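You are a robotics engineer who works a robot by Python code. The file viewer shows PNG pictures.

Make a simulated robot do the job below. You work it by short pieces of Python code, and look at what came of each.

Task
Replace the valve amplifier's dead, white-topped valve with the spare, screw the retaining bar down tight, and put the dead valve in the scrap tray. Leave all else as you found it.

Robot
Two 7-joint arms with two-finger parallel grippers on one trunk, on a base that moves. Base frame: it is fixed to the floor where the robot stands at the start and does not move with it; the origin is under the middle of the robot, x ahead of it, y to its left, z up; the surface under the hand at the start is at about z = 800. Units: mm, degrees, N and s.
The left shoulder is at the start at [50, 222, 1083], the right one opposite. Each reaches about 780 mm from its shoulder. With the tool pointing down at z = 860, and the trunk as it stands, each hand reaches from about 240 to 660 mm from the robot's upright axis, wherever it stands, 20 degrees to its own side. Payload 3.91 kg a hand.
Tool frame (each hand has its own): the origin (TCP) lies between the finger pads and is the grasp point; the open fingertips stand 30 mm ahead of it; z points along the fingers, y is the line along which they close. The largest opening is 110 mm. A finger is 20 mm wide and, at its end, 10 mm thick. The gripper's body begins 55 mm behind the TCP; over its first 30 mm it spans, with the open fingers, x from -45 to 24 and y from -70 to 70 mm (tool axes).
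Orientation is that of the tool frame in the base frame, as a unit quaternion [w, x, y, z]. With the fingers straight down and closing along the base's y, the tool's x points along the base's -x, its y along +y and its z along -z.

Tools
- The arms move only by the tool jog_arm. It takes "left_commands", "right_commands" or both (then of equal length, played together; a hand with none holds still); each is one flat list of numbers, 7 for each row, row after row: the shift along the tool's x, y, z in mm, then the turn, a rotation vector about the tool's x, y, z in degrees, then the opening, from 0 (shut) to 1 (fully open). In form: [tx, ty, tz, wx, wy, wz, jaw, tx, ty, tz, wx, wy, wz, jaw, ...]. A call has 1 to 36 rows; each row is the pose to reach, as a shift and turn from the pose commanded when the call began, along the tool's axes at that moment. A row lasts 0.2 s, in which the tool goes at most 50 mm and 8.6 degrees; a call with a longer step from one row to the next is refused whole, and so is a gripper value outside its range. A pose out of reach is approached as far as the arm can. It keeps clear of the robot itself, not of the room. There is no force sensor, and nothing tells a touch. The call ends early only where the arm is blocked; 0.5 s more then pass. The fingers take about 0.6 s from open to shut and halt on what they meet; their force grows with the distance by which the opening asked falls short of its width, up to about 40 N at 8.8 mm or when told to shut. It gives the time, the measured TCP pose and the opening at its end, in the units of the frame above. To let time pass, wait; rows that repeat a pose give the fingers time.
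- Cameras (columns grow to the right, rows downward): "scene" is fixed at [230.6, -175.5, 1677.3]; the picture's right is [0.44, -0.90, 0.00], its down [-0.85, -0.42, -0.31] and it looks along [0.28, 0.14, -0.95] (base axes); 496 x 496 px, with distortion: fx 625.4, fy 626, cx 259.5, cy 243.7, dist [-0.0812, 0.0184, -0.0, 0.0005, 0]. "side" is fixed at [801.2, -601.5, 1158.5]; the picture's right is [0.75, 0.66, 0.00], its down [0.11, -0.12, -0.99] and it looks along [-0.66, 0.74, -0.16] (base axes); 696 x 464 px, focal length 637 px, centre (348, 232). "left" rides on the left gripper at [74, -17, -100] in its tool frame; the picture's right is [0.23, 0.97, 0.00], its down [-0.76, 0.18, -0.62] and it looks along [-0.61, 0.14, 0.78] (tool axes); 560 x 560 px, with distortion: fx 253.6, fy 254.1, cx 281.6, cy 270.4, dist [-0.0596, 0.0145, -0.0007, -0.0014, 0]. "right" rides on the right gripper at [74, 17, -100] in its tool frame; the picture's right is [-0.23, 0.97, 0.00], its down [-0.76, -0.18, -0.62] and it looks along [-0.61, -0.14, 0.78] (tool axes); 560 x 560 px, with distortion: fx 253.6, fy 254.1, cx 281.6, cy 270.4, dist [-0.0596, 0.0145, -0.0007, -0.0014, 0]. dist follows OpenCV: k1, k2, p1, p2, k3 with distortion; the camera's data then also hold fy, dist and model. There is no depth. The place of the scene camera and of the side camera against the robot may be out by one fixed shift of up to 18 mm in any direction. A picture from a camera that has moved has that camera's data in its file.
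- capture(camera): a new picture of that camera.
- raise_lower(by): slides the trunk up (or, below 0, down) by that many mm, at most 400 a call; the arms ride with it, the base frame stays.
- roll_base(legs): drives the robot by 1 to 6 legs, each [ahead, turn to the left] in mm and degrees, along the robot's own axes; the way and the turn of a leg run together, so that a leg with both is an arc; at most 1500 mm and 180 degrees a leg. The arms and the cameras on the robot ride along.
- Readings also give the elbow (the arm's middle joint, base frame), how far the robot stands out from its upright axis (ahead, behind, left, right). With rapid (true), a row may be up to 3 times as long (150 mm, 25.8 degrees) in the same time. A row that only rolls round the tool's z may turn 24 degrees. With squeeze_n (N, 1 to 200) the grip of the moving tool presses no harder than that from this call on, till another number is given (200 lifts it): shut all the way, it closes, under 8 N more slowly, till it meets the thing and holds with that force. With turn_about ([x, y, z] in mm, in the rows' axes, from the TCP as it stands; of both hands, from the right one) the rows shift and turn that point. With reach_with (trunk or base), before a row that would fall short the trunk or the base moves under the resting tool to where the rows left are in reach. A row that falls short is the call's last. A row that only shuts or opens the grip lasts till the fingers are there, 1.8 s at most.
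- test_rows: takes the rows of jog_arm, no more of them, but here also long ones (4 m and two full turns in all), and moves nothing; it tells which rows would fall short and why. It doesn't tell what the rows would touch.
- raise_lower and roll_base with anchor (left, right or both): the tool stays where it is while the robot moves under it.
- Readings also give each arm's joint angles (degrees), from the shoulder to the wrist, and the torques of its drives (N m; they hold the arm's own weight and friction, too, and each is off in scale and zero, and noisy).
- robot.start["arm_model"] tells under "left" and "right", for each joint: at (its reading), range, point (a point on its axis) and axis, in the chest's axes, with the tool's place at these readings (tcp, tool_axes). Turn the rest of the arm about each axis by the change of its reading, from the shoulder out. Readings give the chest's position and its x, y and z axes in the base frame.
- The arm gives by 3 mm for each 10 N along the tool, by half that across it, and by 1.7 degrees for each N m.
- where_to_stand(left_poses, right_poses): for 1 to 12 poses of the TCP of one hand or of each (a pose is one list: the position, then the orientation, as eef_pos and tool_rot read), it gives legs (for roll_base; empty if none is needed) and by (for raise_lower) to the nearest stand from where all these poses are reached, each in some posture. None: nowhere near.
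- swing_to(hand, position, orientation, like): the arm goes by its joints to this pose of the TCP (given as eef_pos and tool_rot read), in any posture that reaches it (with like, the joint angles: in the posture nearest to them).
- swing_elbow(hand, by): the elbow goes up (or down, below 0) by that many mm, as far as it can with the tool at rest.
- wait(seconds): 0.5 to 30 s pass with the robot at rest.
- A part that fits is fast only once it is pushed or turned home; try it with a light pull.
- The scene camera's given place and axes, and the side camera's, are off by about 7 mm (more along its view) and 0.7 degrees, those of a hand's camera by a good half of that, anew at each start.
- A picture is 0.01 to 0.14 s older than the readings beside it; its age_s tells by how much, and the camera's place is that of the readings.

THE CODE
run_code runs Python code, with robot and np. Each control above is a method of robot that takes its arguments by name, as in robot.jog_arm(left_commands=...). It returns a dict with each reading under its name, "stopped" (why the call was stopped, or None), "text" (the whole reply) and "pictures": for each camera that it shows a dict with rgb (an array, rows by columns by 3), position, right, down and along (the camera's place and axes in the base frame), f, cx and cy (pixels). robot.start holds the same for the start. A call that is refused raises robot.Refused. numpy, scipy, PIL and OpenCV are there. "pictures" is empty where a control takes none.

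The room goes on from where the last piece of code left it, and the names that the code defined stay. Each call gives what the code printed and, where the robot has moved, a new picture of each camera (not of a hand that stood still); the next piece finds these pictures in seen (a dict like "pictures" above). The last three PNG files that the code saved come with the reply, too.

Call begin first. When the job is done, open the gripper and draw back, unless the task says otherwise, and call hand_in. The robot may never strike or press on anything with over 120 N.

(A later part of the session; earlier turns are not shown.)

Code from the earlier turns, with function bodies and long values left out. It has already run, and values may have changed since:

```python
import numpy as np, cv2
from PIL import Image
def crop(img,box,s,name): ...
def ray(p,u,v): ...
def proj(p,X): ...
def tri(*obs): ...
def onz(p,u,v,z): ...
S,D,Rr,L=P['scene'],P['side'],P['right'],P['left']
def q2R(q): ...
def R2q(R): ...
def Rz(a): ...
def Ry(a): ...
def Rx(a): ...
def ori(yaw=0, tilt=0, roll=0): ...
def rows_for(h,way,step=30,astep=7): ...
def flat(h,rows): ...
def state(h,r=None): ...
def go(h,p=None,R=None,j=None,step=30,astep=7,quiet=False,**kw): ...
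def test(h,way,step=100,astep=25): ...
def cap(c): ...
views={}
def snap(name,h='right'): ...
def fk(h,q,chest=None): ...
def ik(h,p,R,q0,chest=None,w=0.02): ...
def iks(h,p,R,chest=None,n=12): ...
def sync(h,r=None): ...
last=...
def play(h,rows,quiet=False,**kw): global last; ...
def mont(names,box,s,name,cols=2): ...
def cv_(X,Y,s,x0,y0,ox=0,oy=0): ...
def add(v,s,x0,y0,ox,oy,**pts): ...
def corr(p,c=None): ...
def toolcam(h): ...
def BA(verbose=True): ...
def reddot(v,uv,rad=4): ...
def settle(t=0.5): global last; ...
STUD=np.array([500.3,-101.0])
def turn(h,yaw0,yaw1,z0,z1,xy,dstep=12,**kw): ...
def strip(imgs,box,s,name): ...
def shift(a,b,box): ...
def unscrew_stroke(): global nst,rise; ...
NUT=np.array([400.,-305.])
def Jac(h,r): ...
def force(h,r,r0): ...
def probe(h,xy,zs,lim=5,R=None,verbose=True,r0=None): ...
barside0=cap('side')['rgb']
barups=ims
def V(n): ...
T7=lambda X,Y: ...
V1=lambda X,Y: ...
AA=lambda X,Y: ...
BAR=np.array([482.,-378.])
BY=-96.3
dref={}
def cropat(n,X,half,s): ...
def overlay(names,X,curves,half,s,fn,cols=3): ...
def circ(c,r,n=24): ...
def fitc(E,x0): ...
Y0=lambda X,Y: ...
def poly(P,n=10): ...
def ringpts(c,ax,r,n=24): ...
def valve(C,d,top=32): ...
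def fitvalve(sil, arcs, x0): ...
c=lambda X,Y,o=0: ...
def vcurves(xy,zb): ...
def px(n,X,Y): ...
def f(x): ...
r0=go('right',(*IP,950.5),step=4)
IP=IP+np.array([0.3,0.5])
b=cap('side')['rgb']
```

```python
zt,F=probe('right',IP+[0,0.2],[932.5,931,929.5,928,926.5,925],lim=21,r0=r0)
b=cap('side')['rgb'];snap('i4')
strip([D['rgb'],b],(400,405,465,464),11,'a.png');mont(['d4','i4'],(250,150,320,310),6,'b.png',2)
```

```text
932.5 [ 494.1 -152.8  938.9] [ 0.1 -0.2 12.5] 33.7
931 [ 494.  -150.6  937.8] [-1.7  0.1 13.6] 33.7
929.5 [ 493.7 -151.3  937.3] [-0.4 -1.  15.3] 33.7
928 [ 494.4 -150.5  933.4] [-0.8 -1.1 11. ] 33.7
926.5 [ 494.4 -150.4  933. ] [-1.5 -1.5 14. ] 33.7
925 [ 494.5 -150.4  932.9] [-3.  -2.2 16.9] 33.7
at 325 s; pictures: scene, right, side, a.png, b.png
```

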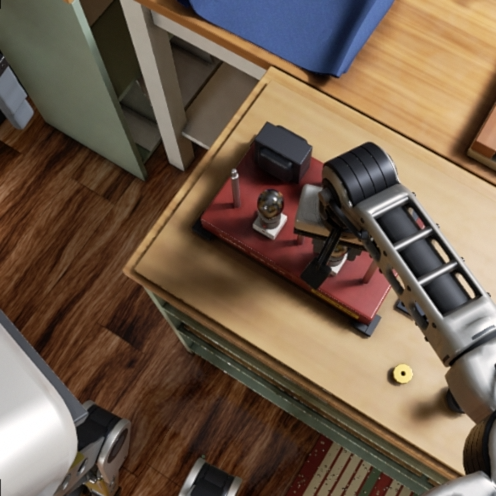

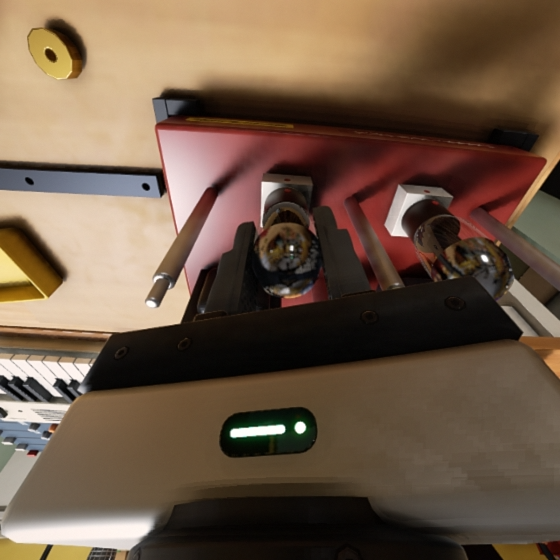

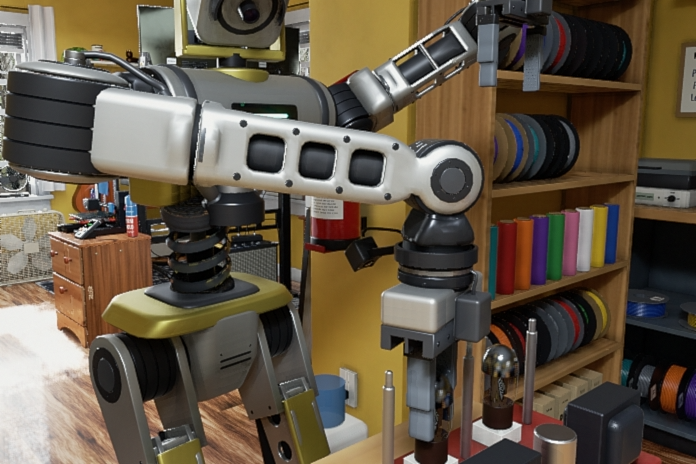

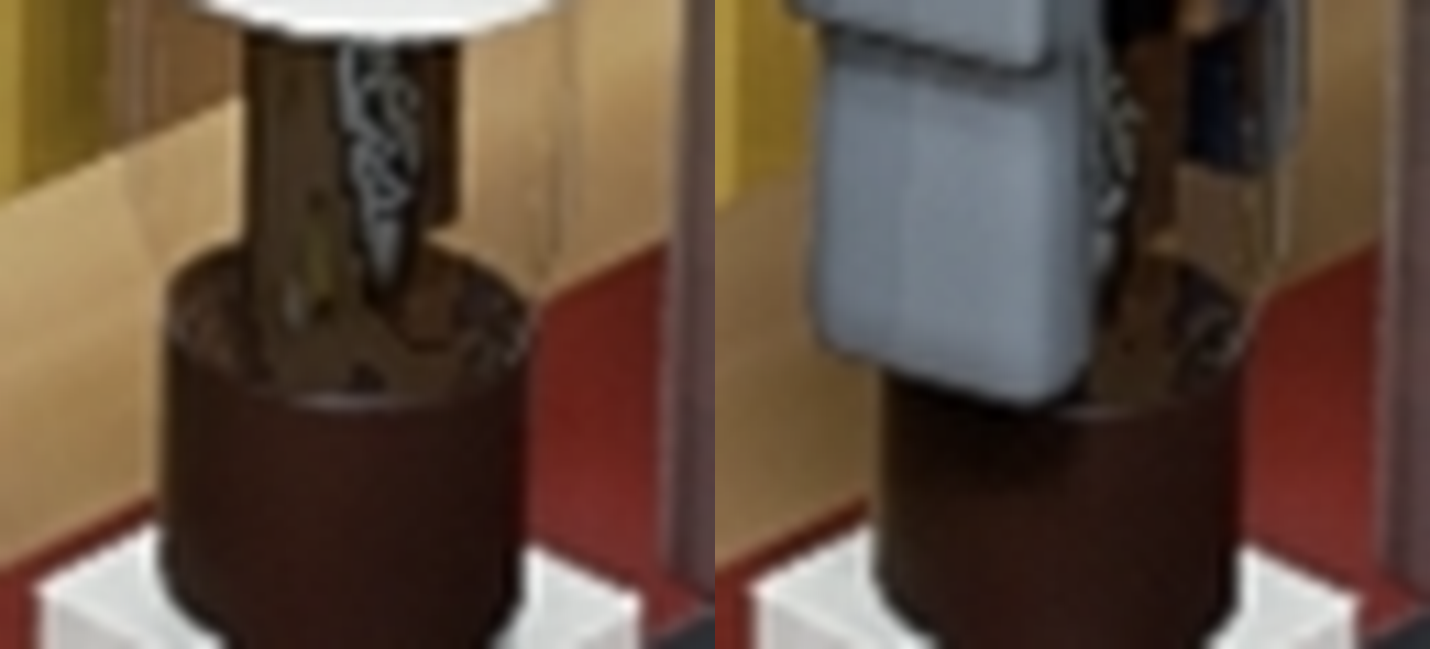

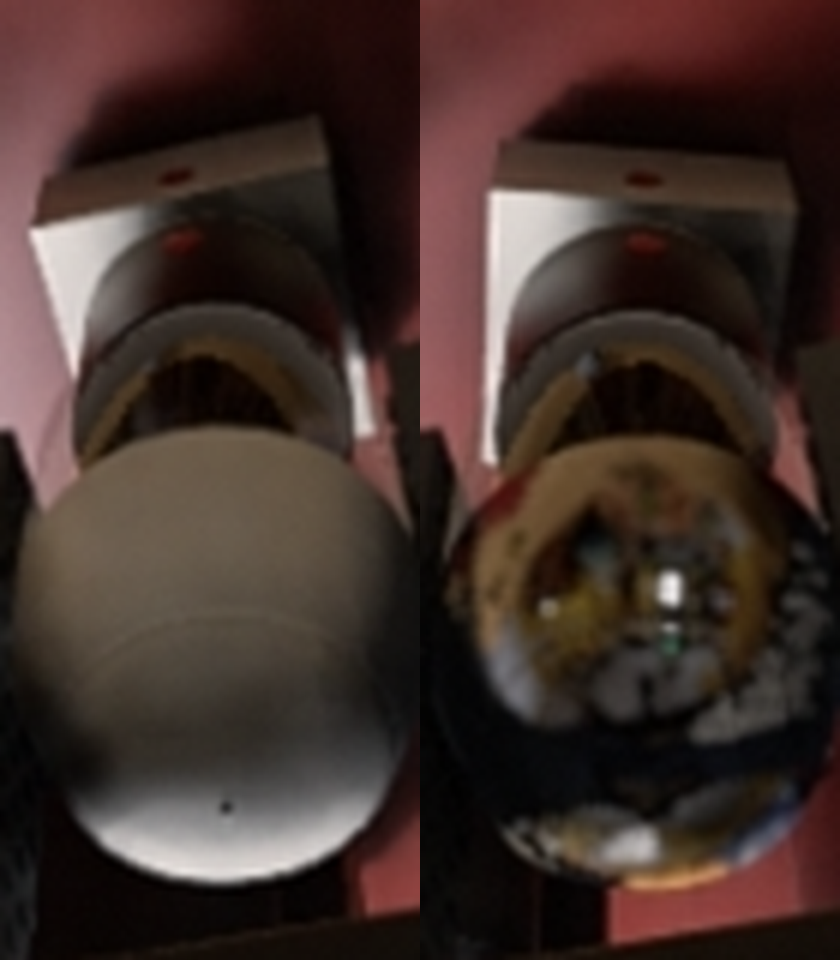

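```python
for z in[930,933,935,932,930.5,932.5]:
    r=go('right',(*IP,z),quiet=True,step=3);print(z,r['right_eef_pos'],force('right',r,r0).round(1))
go('right',j=0.41,quiet=True);settle()
r=go('right',(*IP,960),step=6,quiet=True);print(force('right',r,r0).round(1))
go('right',(*IP,1040),step=15,quiet=True)
go('right',(450,-230,1050),ori(-6.3),quiet=True);settle();b=cap('side')['rgb']
strip([D['rgb'],b],(400,365,465,464),10,'a.png')
print(shift(D['rgb'][:],np.pad(b,((0,10),(0,0),(0,0)),'edge'),(417,428,447,452)))
```

```text
930 [494.5, -150.4, 932.9] [ 0.4 -0.2  4.5]
933 [494.5, -150.4, 932.9] [ 2.2  0.9 -2. ]
935 [494.4, -150.5, 933.0] [ 3.7  2.  -5.1]
932 [494.4, -150.5, 933.0] [3.1 1.5 1.5]
930.5 [494.4, -150.5, 933.0] [3.  1.2 4.3]
932.5 [494.4, -150.5, 933.0] [ 4.4  1.8 -0.8]
[0.3 0.3 0.3]
(-0.125, 0.5, 0.93)
at 333 s; pictures: scene, right, side, a.png
```

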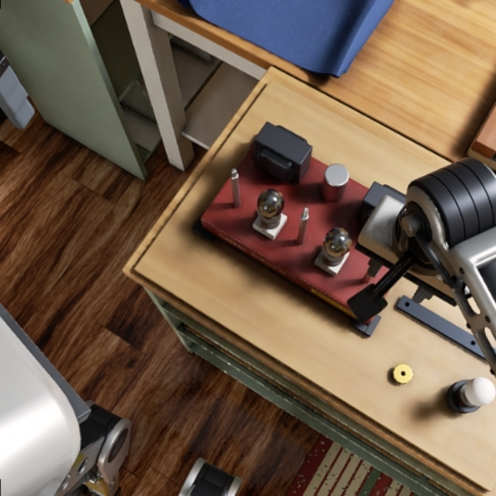

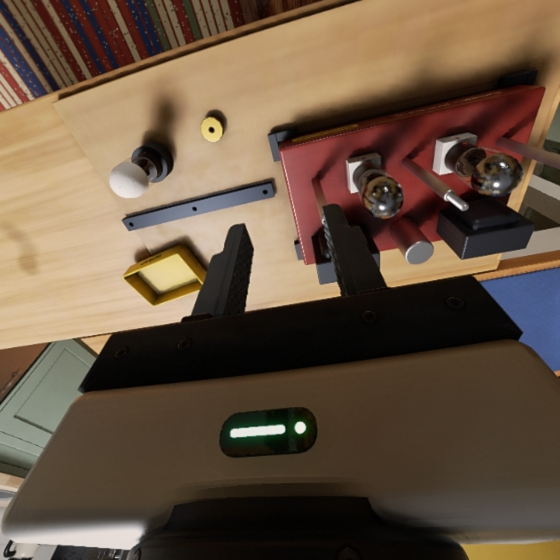

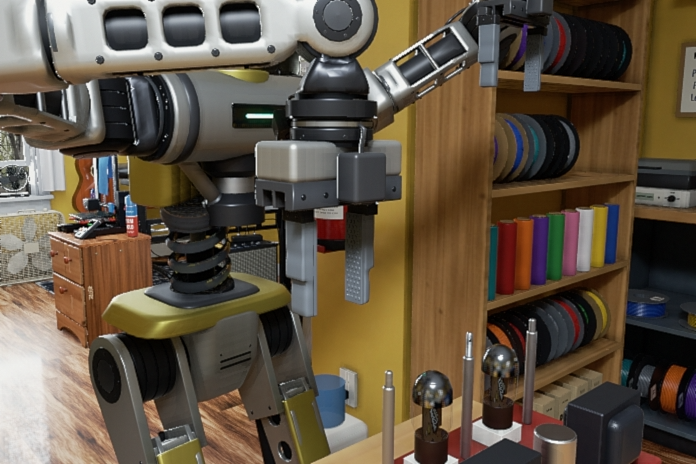

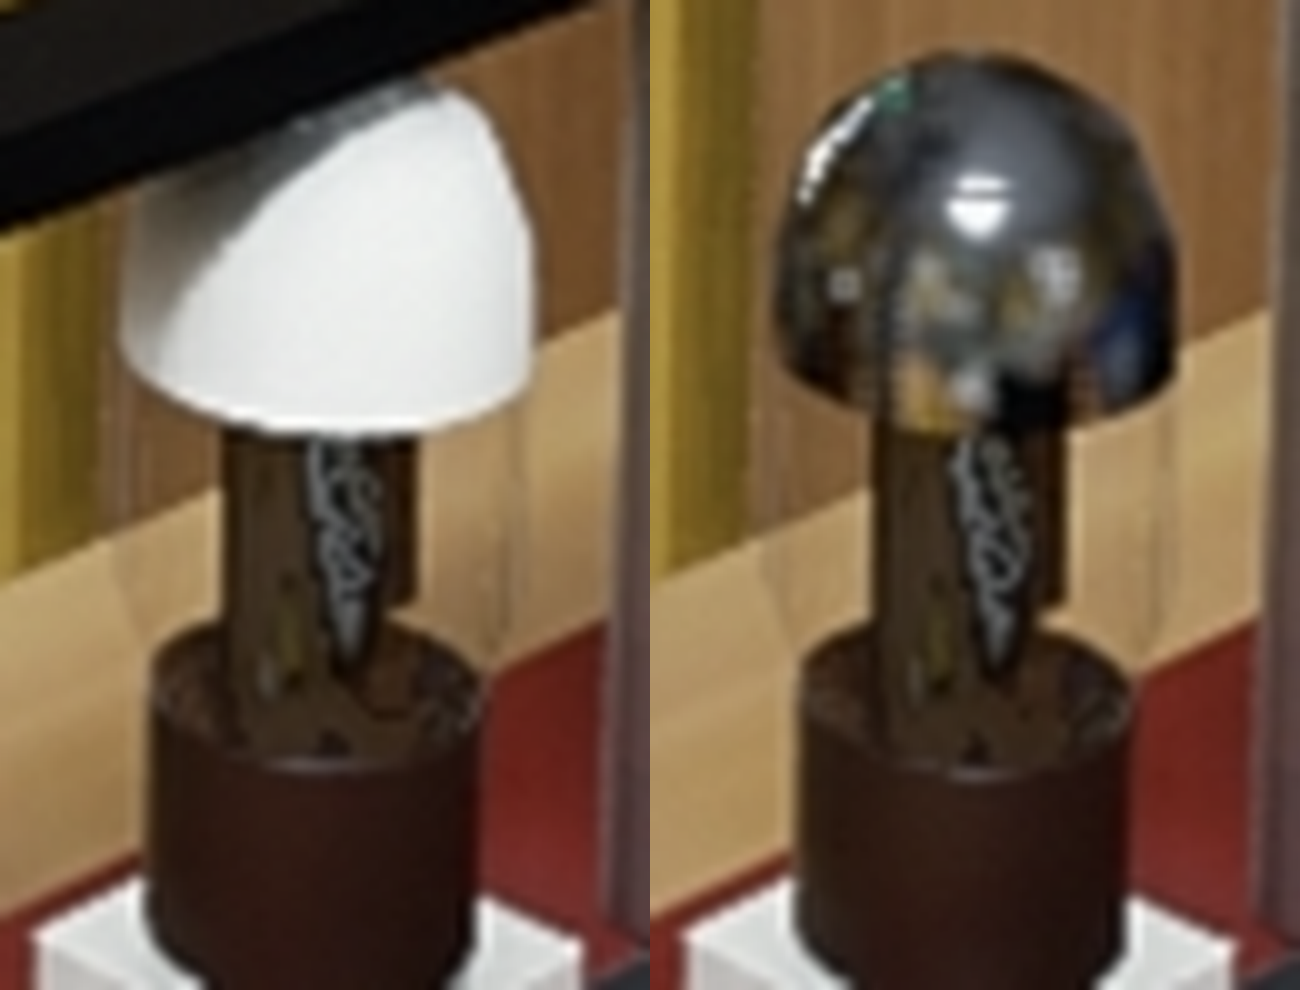

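```python
ub=np.array([np.sin(np.radians(6.3)),np.cos(np.radians(6.3))])
g=BAR+36*ub
go('right',(*g,1030),ori(BY),j=0.36,quiet=True)
go('right',(*g,920),step=20,quiet=True)
r0=go('right',(*g,870),step=12);snap('c0')
```

```text
right t=339.3 pos [ 486.3 -342.1  867.9] err [ 0.3  0.1 -2.1] rerr [-0.3  0.2 -0. ] open 39.9 j [81.1, 54.4, -100.1, 81.9, -93.1, 72.4, -55.3] tq [12.88, 0.78, 5.84, 0.01, -0.04, -0.06, -0.02] stop None
at 339 s; pictures: scene, right, side
```

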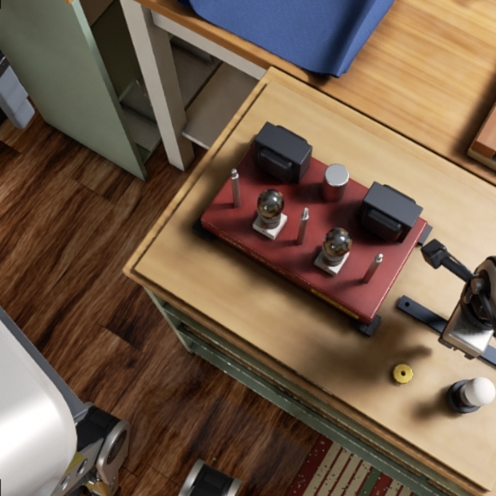

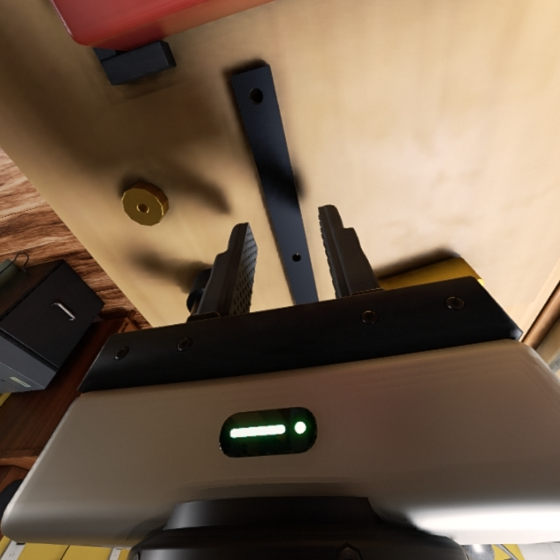

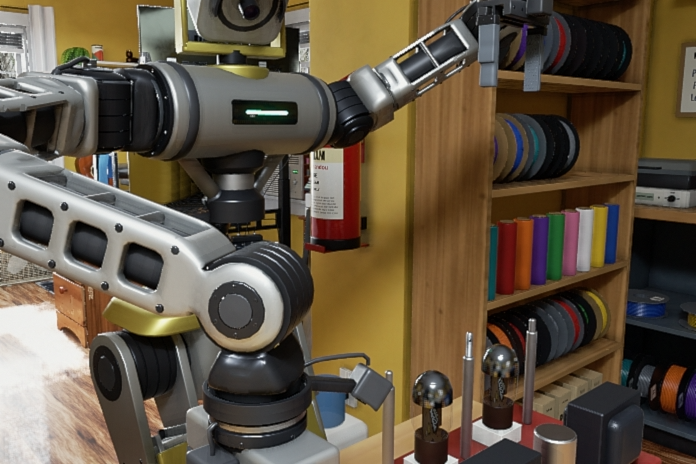

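```python
zt,F=probe('right',g,[855,848,844,842.8],lim=3.5,r0=r0);assert zt is None
go('right',j=0.0,squeeze_n=35,quiet=True)
go('right',(*g,849),step=3,quiet=True)
sh=np.array([27.,0])
r1=go('right',(*(g+sh),849),step=7,quiet=True)
zt,F=probe('right',g+sh,[845,843.5,842.6],lim=4,r0=r1)
go('right',j=0.36,quiet=True);settle()
BAR2=BAR+sh
go('right',(*(g+sh),862),step=8,quiet=True)
go('right',(*(g+sh),880),step=8,quiet=True)
go('right',(*BAR2,880),step=10);settle();snap('c1')
```

```text
855 [ 487.  -343.2  855.5] [ 0.4 -0.5  0. ] 39.9
848 [ 484.6 -342.7  848.5] [ 0.3 -0.1 -0. ] 39.9
844 [ 486.  -342.5  842.8] [ 0.5  0.1 -1.1] 39.9
842.8 [ 485.4 -342.1  844.2] [-0.1 -0.1  0.7] 39.9
845 [ 513.8 -342.5  844.7] [-1.2  0.1  2.2] 19.4
843.5 [ 513.6 -343.3  844.4] [-0.7 -0.1  2. ] 19.4
842.6 [ 513.6 -343.3  844.4] [-0.6 -0.3  1.6] 19.4
right t=351.5 pos [ 508.9 -379.4  879.9] err [-0.1 -1.4 -0.1] rerr [ 0.1 -0.2 -0.2] open 39.3 j [82.5, 53.6, -99.7, 72.4, -89.6, 73.4, -64.6] tq [13.31, 1.17, 5.61, -0.35, 0.0, -0.01, -0.1] stop None
at 352 s; pictures: scene, right, side
```

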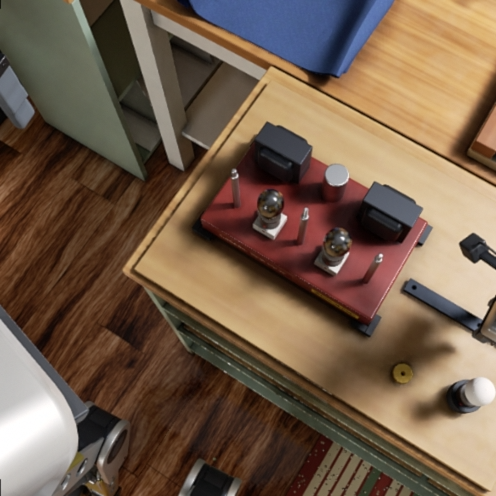

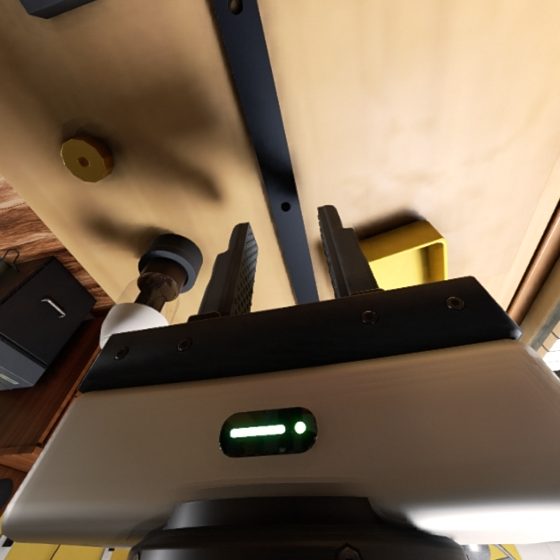

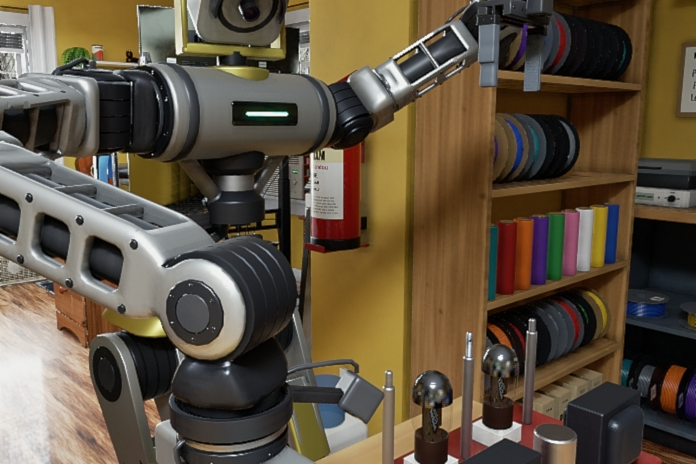

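```python
r0=last
zt,F=probe('right',BAR2,[868,858,850,845,842.6],lim=3.5,r0=r0);assert zt is None
settle();snap('c2')
mont(['b8','c2','b1018'],(255,200,320,275),8,'a.png',3)
def darkspot(n,uv,rad=9):
    im=cv2.GaussianBlur(views[n]['rgb'].astype(float).mean(2),(0,0),0.7);u0,v0=uv
    w=im[v0-rad:v0+rad+1,u0-rad:u0+rad+1];s=np.clip((np.median(w)+w.min())/2-w,0,None)>0
    yy,xx=np.mgrid[-rad:rad+1,-rad:rad+1];return round(u0+xx[s].mean(),1),round(v0+yy[s].mean(),1),s.sum()
for n in['b1018','b7','b8','c2']:print(n,darkspot(n,(286,237)))
```

```text
868 [ 509.6 -377.8  868.7] [-0.6  0.1  1.2] 39.3
858 [ 506.9 -379.2  857.9] [-0.3 -0.1  0.4] 39.3
850 [ 508.1 -377.3  850. ] [-0.3  0.4  0.7] 39.3
845 [ 508.5 -379.8  844.6] [-0.3  0.3  0.8] 39.3
842.6 [ 509.  -378.5  842.4] [-0.4  0.5  1.2] 39.3
b1018 (np.float64(289.0), np.float64(234.5), np.int64(122))
b7 (np.float64(288.6), np.float64(233.7), np.int64(139))
b8 (np.float64(287.2), np.float64(235.9), np.int64(87))
c2 (np.float64(286.9), np.float64(234.0), np.int64(91))
at 356 s; pictures: scene, right, side, a.png
```

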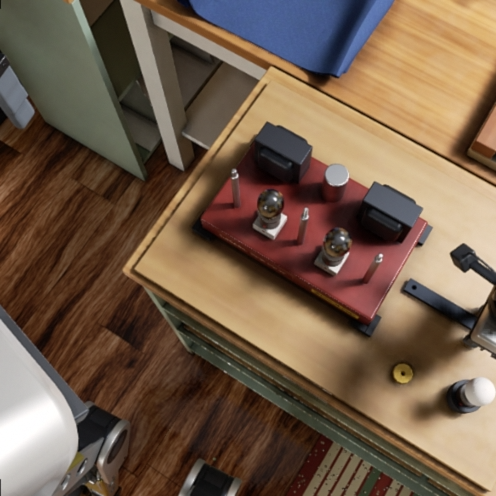

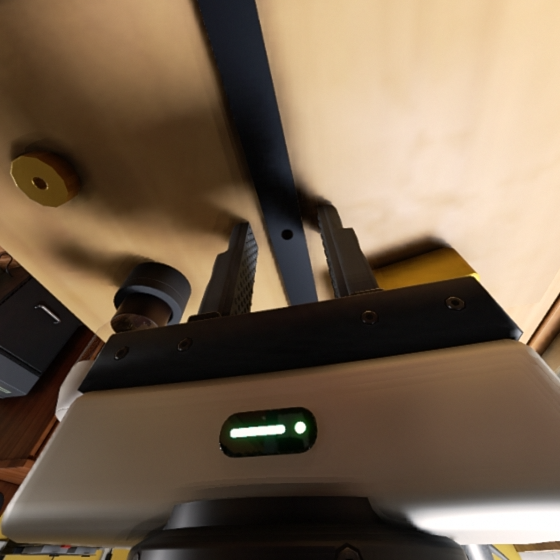

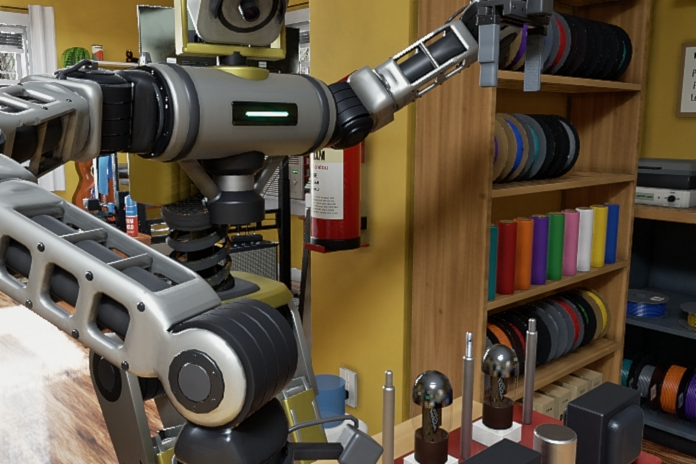

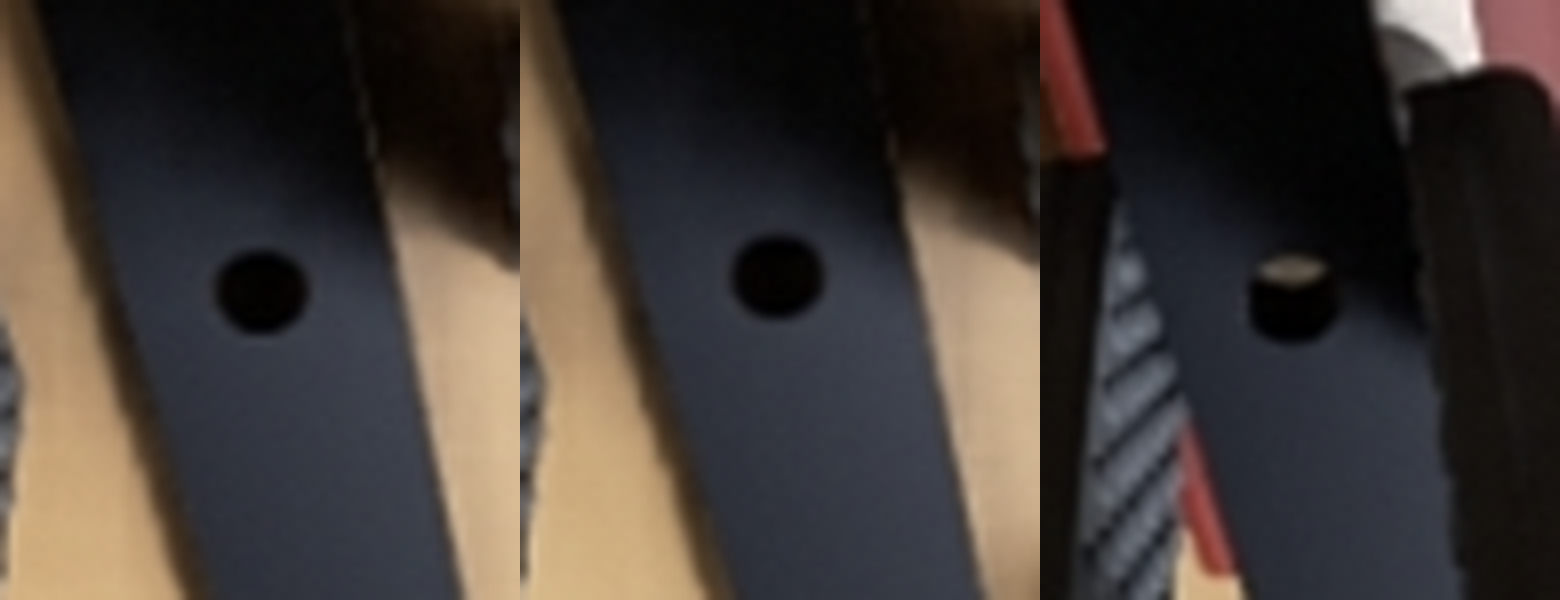

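```python
BAR2=BAR2+1.1*ub
go('right',(*BAR2,842.4),quiet=True);settle()
r=go('right',j=0.0,squeeze_n=30);snap('c3')
go('right',(*BAR2,870),step=7,quiet=True)
go('right',(*BAR2,1045),step=20,quiet=True)
go('right',(*STUD,1045),step=20,quiet=True)
r0=go('right',(*STUD,1018),step=7);settle();snap('c4');b=cap('side')['rgb']
Image.fromarray(np.vstack([np.array(Image.fromarray(i).crop((360,280,560,400)).resize((1400,840),Image.LANCZOS)) for i in(barups[1],b)])).save('a.png')
mont(['b1018','c4'],(255,200,320,275),10,'b.png',2)
```

```text
right t=357.8 pos [ 509.2 -376.9  842.8] err [0.1 0.  0.4] rerr [ 0.1 -0.4  0.1] open 19.6 j [78.1, 51.3, -100.1, 68.9, -90.2, 69.0, -65.4] tq [13.66, 1.11, 5.36, -0.27, 0.03, -0.02, -0.07] stop None
right t=365.8 pos [ 499.6  -99.9 1017.6] err [-0.7  1.1 -0.4] rerr [-0.1 -0.2 -0. ] open 19.6 j [96.0, 25.4, -93.4, 82.7, -84.8, 89.7, -26.5] tq [15.56, -0.28, 6.3, -0.37, -0.07, -0.09, -0.01] stop None
at 366 s; pictures: scene, right, side, a.png, b.png
```

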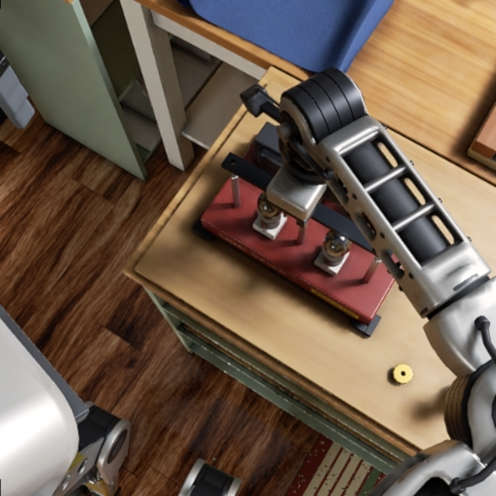

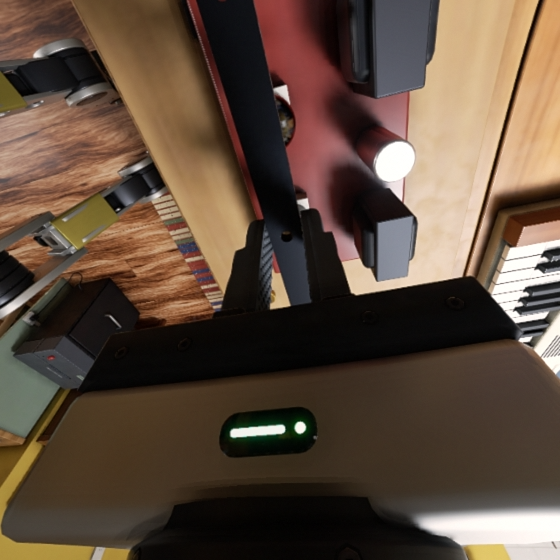

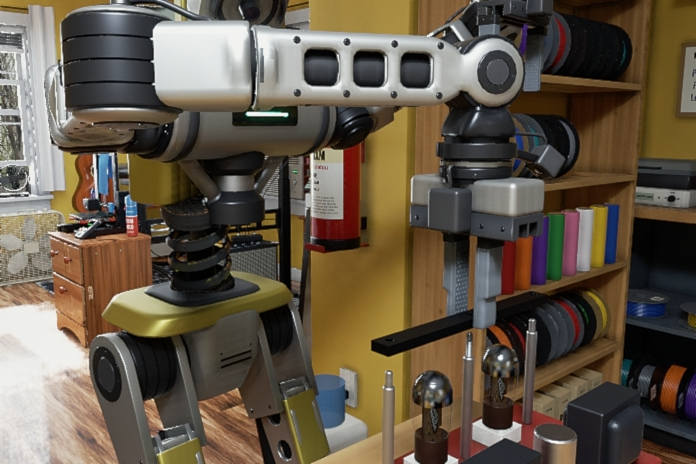

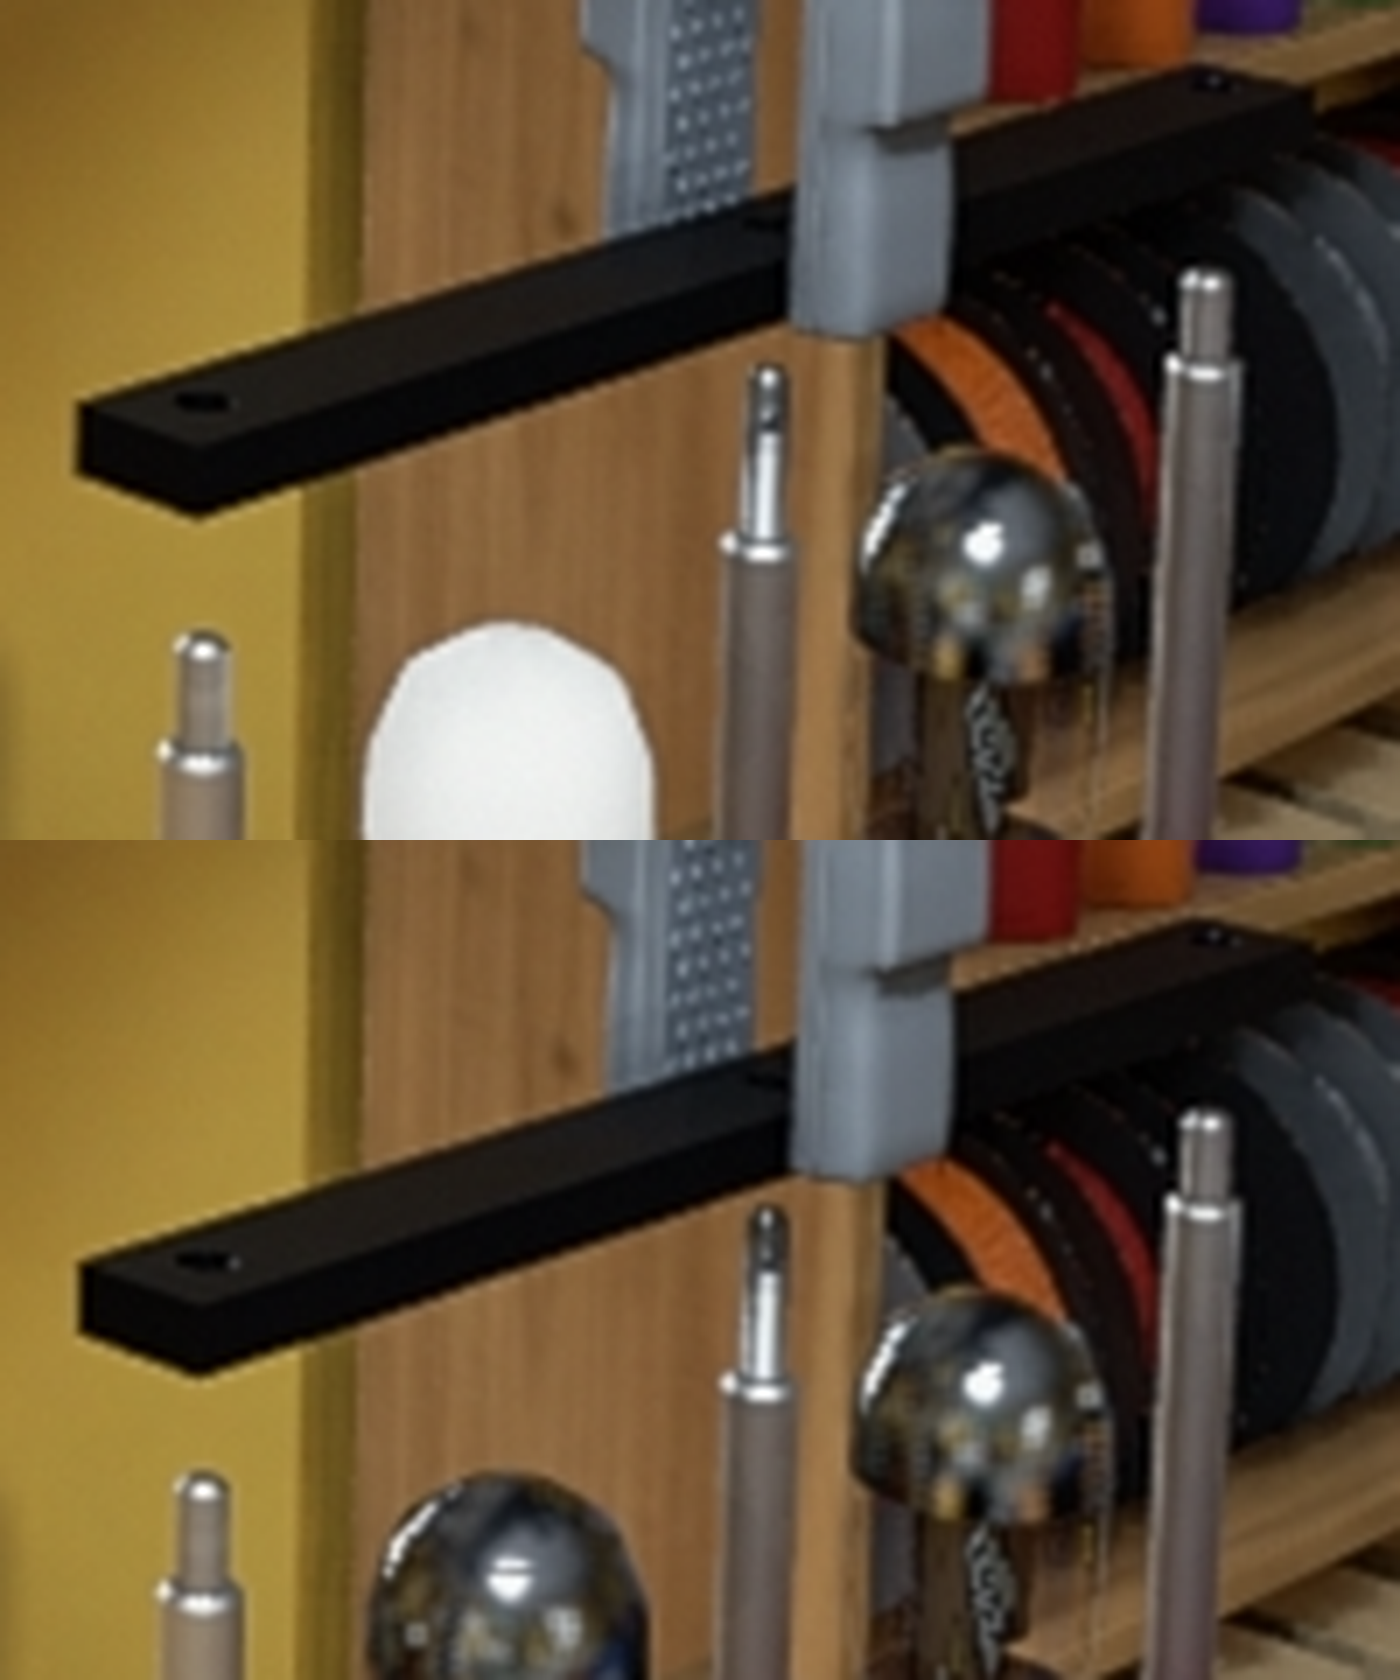

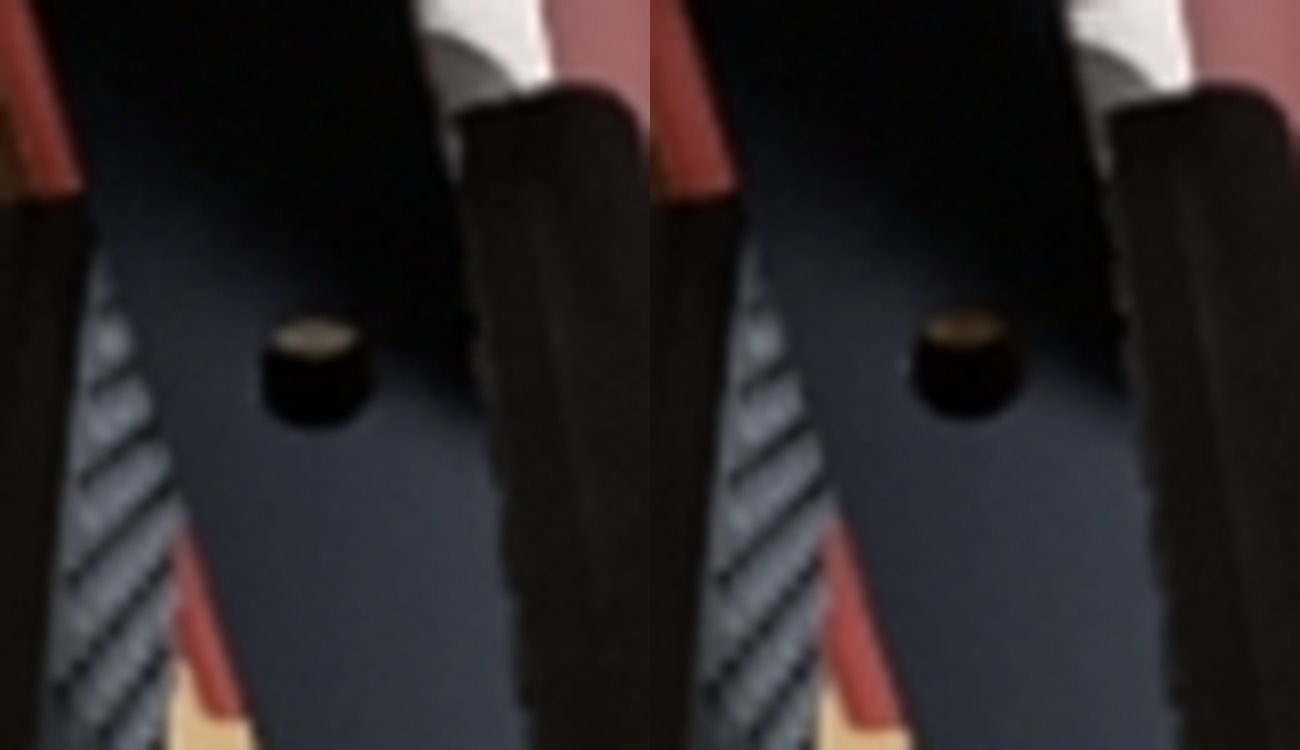

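```python
zt,F=probe('right',STUD,[1016,1014,1012,1010,1008,1006,1004,1002,1000,997,994,992,990.5,989.5,988.5,987.5,986.5],lim=4,r0=r0)
b=cap('side')['rgb'];strip([barside0,b],(360,290,560,410),4,'a.png')
```

```text
1016 [ 500.7 -101.3 1016. ] [ 0.3  0.1 -0.4] 19.6
1014 [ 499.8 -101.  1013.1] [-0.  -0.1 -0.3] 19.6
1012 [ 500.8 -100.4 1011. ] [ 0.2 -0.  -0.4] 19.6
1010 [ 500.4 -100.5 1009.1] [ 0.1 -0.  -0.2] 19.6
1008 [ 500.7 -100.6 1008.2] [ 0.   0.  -0.1] 19.6
1006 [ 501.3 -100.9 1006.8] [ 0.  -0.1 -0.4] 19.6
1004 [ 500.4 -101.1 1003.5] [-0.3  0.3  0.4] 19.6
1002 [ 500.  -101.3 1001.5] [ 0.8  1.3 -0.4] 19.6
1000 [ 501.7 -101.3 1000.4] [ 0.6  0.6 -0.7] 19.6
997 [ 500.7 -101.   996.6] [-0.2  0.3 -0.2] 19.6
994 [ 500.8 -100.7  994.6] [ 0.   0.5 -0.2] 19.6
992 [ 499.8 -100.   991.9] [ 0.1  0.4 -0.5] 19.6
990.5 [ 501.4 -100.6  990.9] [ 0.3  0.3 -0.6] 19.6
989.5 [ 501.4 -100.6  990.7] [-0.2 -0.   0.3] 19.6
988.5 [ 501.4 -101.3  989.3] [ 0.1  0.4 -0.6] 19.6
987.5 [ 500.2 -100.9  987.4] [ 0.1 -0.2  0.9] 19.6
986.5 [ 500.2 -100.9  987.4] [-0.5 -0.3  3.4] 19.6
at 375 s; pictures: scene, right, side, a.png
```

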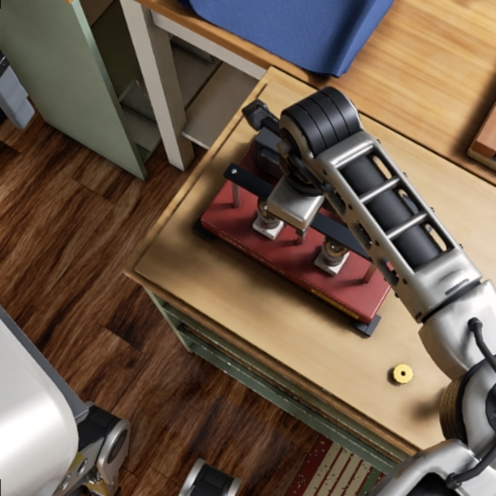

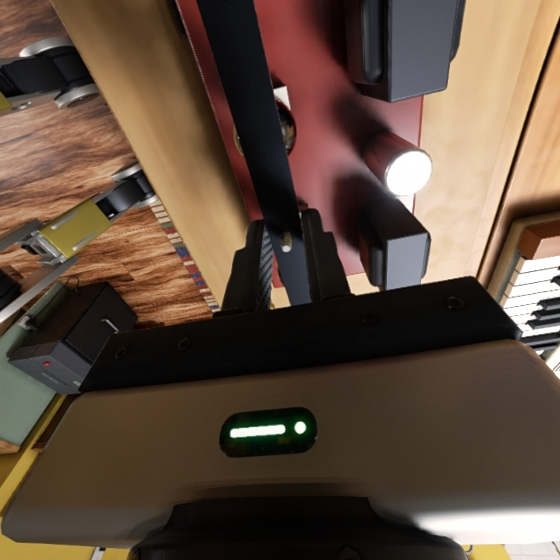

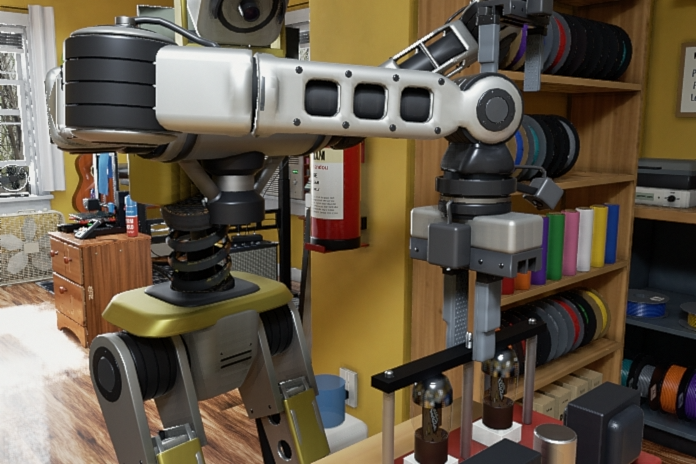

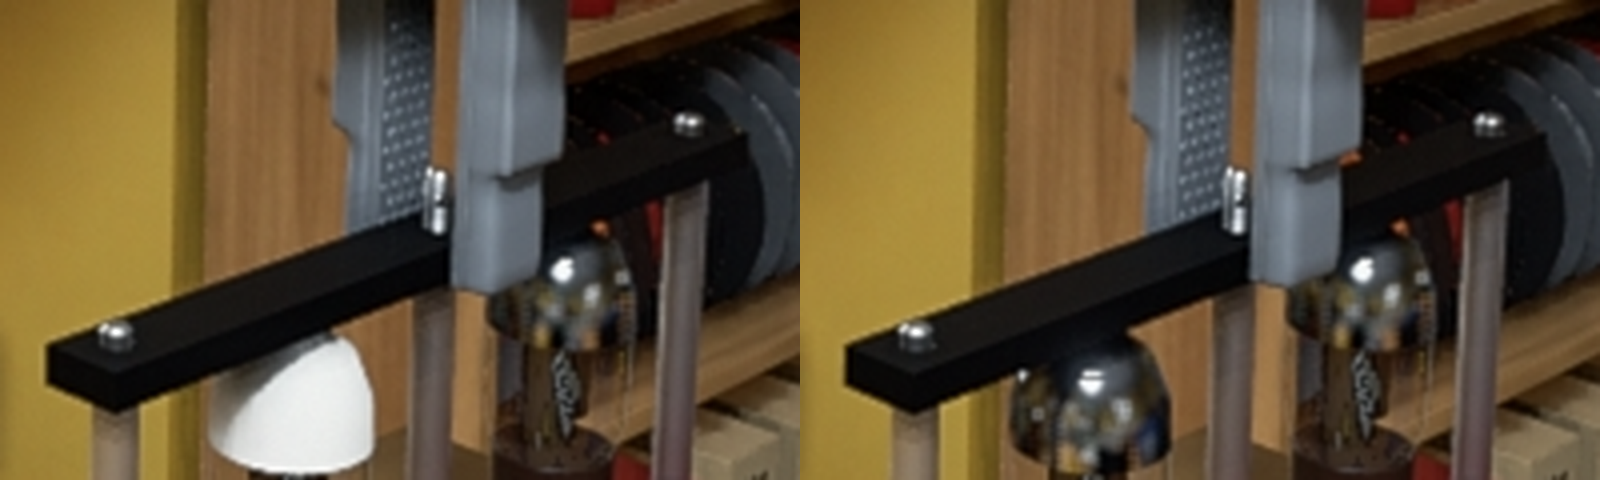

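```python
go('right',(*STUD,987.4),quiet=True)
go('right',j=0.4,quiet=True);settle()
go('right',(*STUD,1020),step=10,quiet=True)
go('right',(*STUD,1050),quiet=True)
go('right',(*NUT,1050),ori(-90),quiet=True)
go('right',(*NUT,900),step=20,quiet=True)
r0=go('right',(*NUT,866),step=10);settle();snap('e0')
nc=np.array([*NUT,823.3])
a=np.radians(np.arange(12)*30+15)
overlay(['e0'],nc,[nc+13.5*np.stack([np.cos(a),np.sin(a),0*a],1),nc[None]],35,12,'a.png',1)
```

```text
right t=384.2 pos [ 400.5 -305.7  865.8] err [ 0.5 -0.7 -0.2] rerr [-0.2  0.2  0.2] open 43.5 j [79.0, 64.1, -101.6, 106.6, -101.3, 71.1, -45.2] tq [10.88, 1.6, 5.91, 0.93, 0.01, -0.02, -0.07] stop None
at 385 s; pictures: scene, right, side, a.png
```

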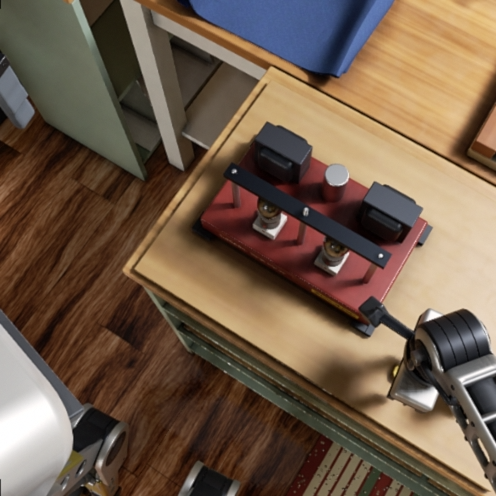

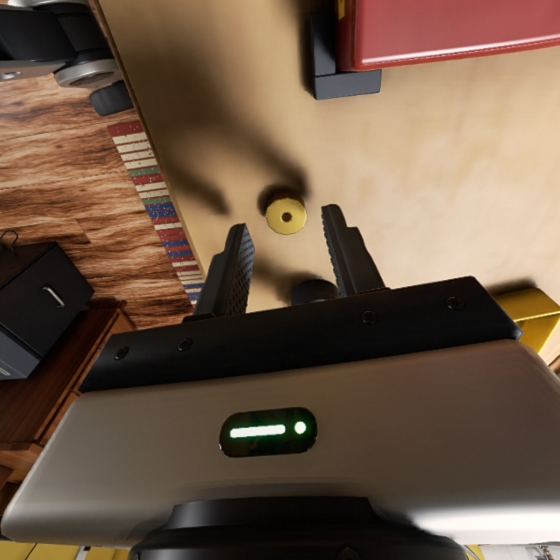

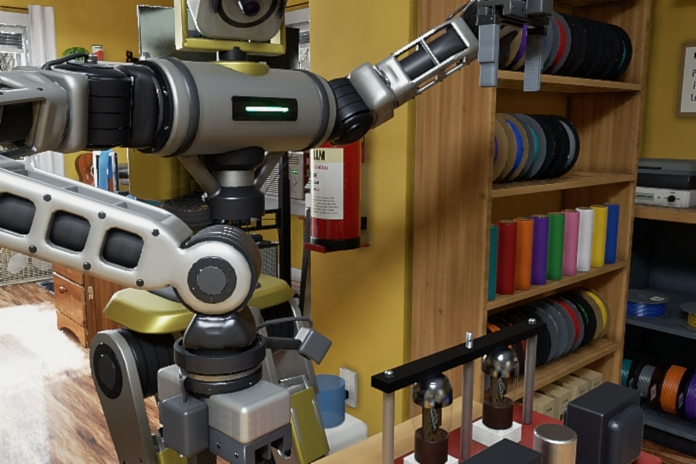

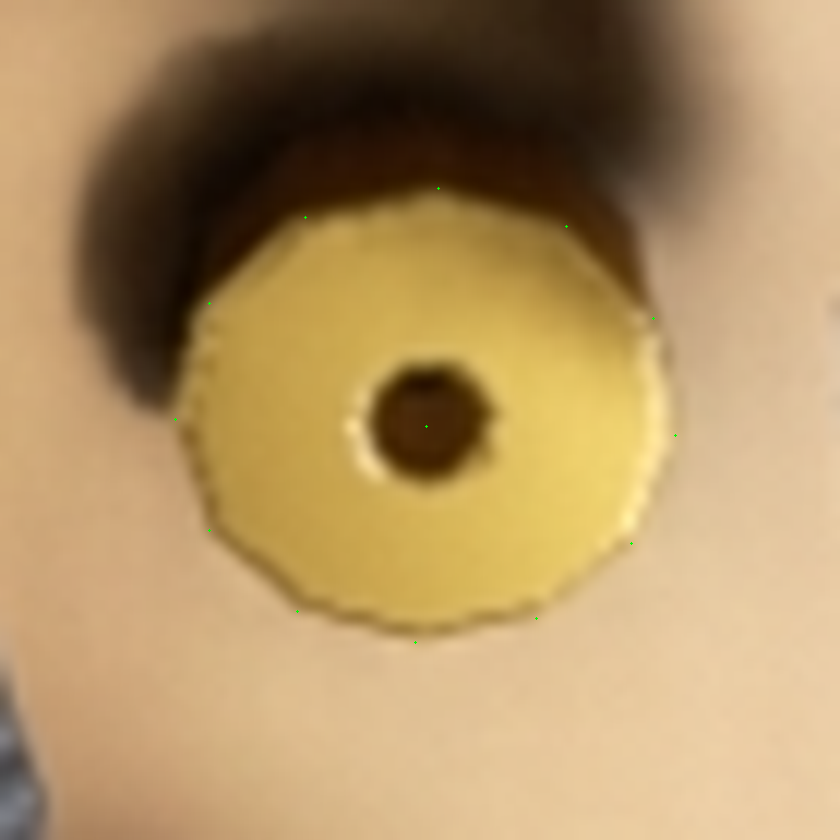

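```python
zt,F=probe('right',NUT,[855,848,844.5,842.6],lim=3.5,r0=r0);assert zt is None
settle();snap('e1')
r=go('right',j=0.0,squeeze_n=25);settle();snap('e2')
r=go('right',(*NUT,870),step=8);snap('e3')
mont(['e1','e3','n7','l7'],(255,200,320,265),6,'a.png',4)
```

```text
855 [ 400.3 -305.6  855.8] [-0.5 -0.1  2.1] 43.5
848 [ 401.1 -306.2  847.5] [-0.4 -0.3  1.9] 43.5
844.5 [ 401.  -304.4  844.7] [-0.6 -0.1  2. ] 43.5
842.6 [ 400.3 -305.   842.6] [-0.5 -0.2  2.5] 43.5
right t=388.9 pos [ 400.2 -305.   842.5] err [ 0.2  0.  -0.1] rerr [-0.2  0.2  0.2] open 25.4 j [76.2, 62.6, -102.4, 104.2, -103.1, 68.1, -45.1] tq [10.49, 1.28, 5.6, 0.79, 0.06, 0.02, -0.05] stop None
right t=390.5 pos [ 400.1 -304.8  870.6] err [0.1 0.2 0.6] rerr [-0.2 -0.   0.2] open 25.6 j [78.9, 64.5, -100.6, 107.0, -101.2, 71.9, -45.3] tq [10.62, 1.23, 5.9, 0.54, 0.13, 0.09, -0.1] stop None
at 391 s; pictures: scene, right, side, a.png
```

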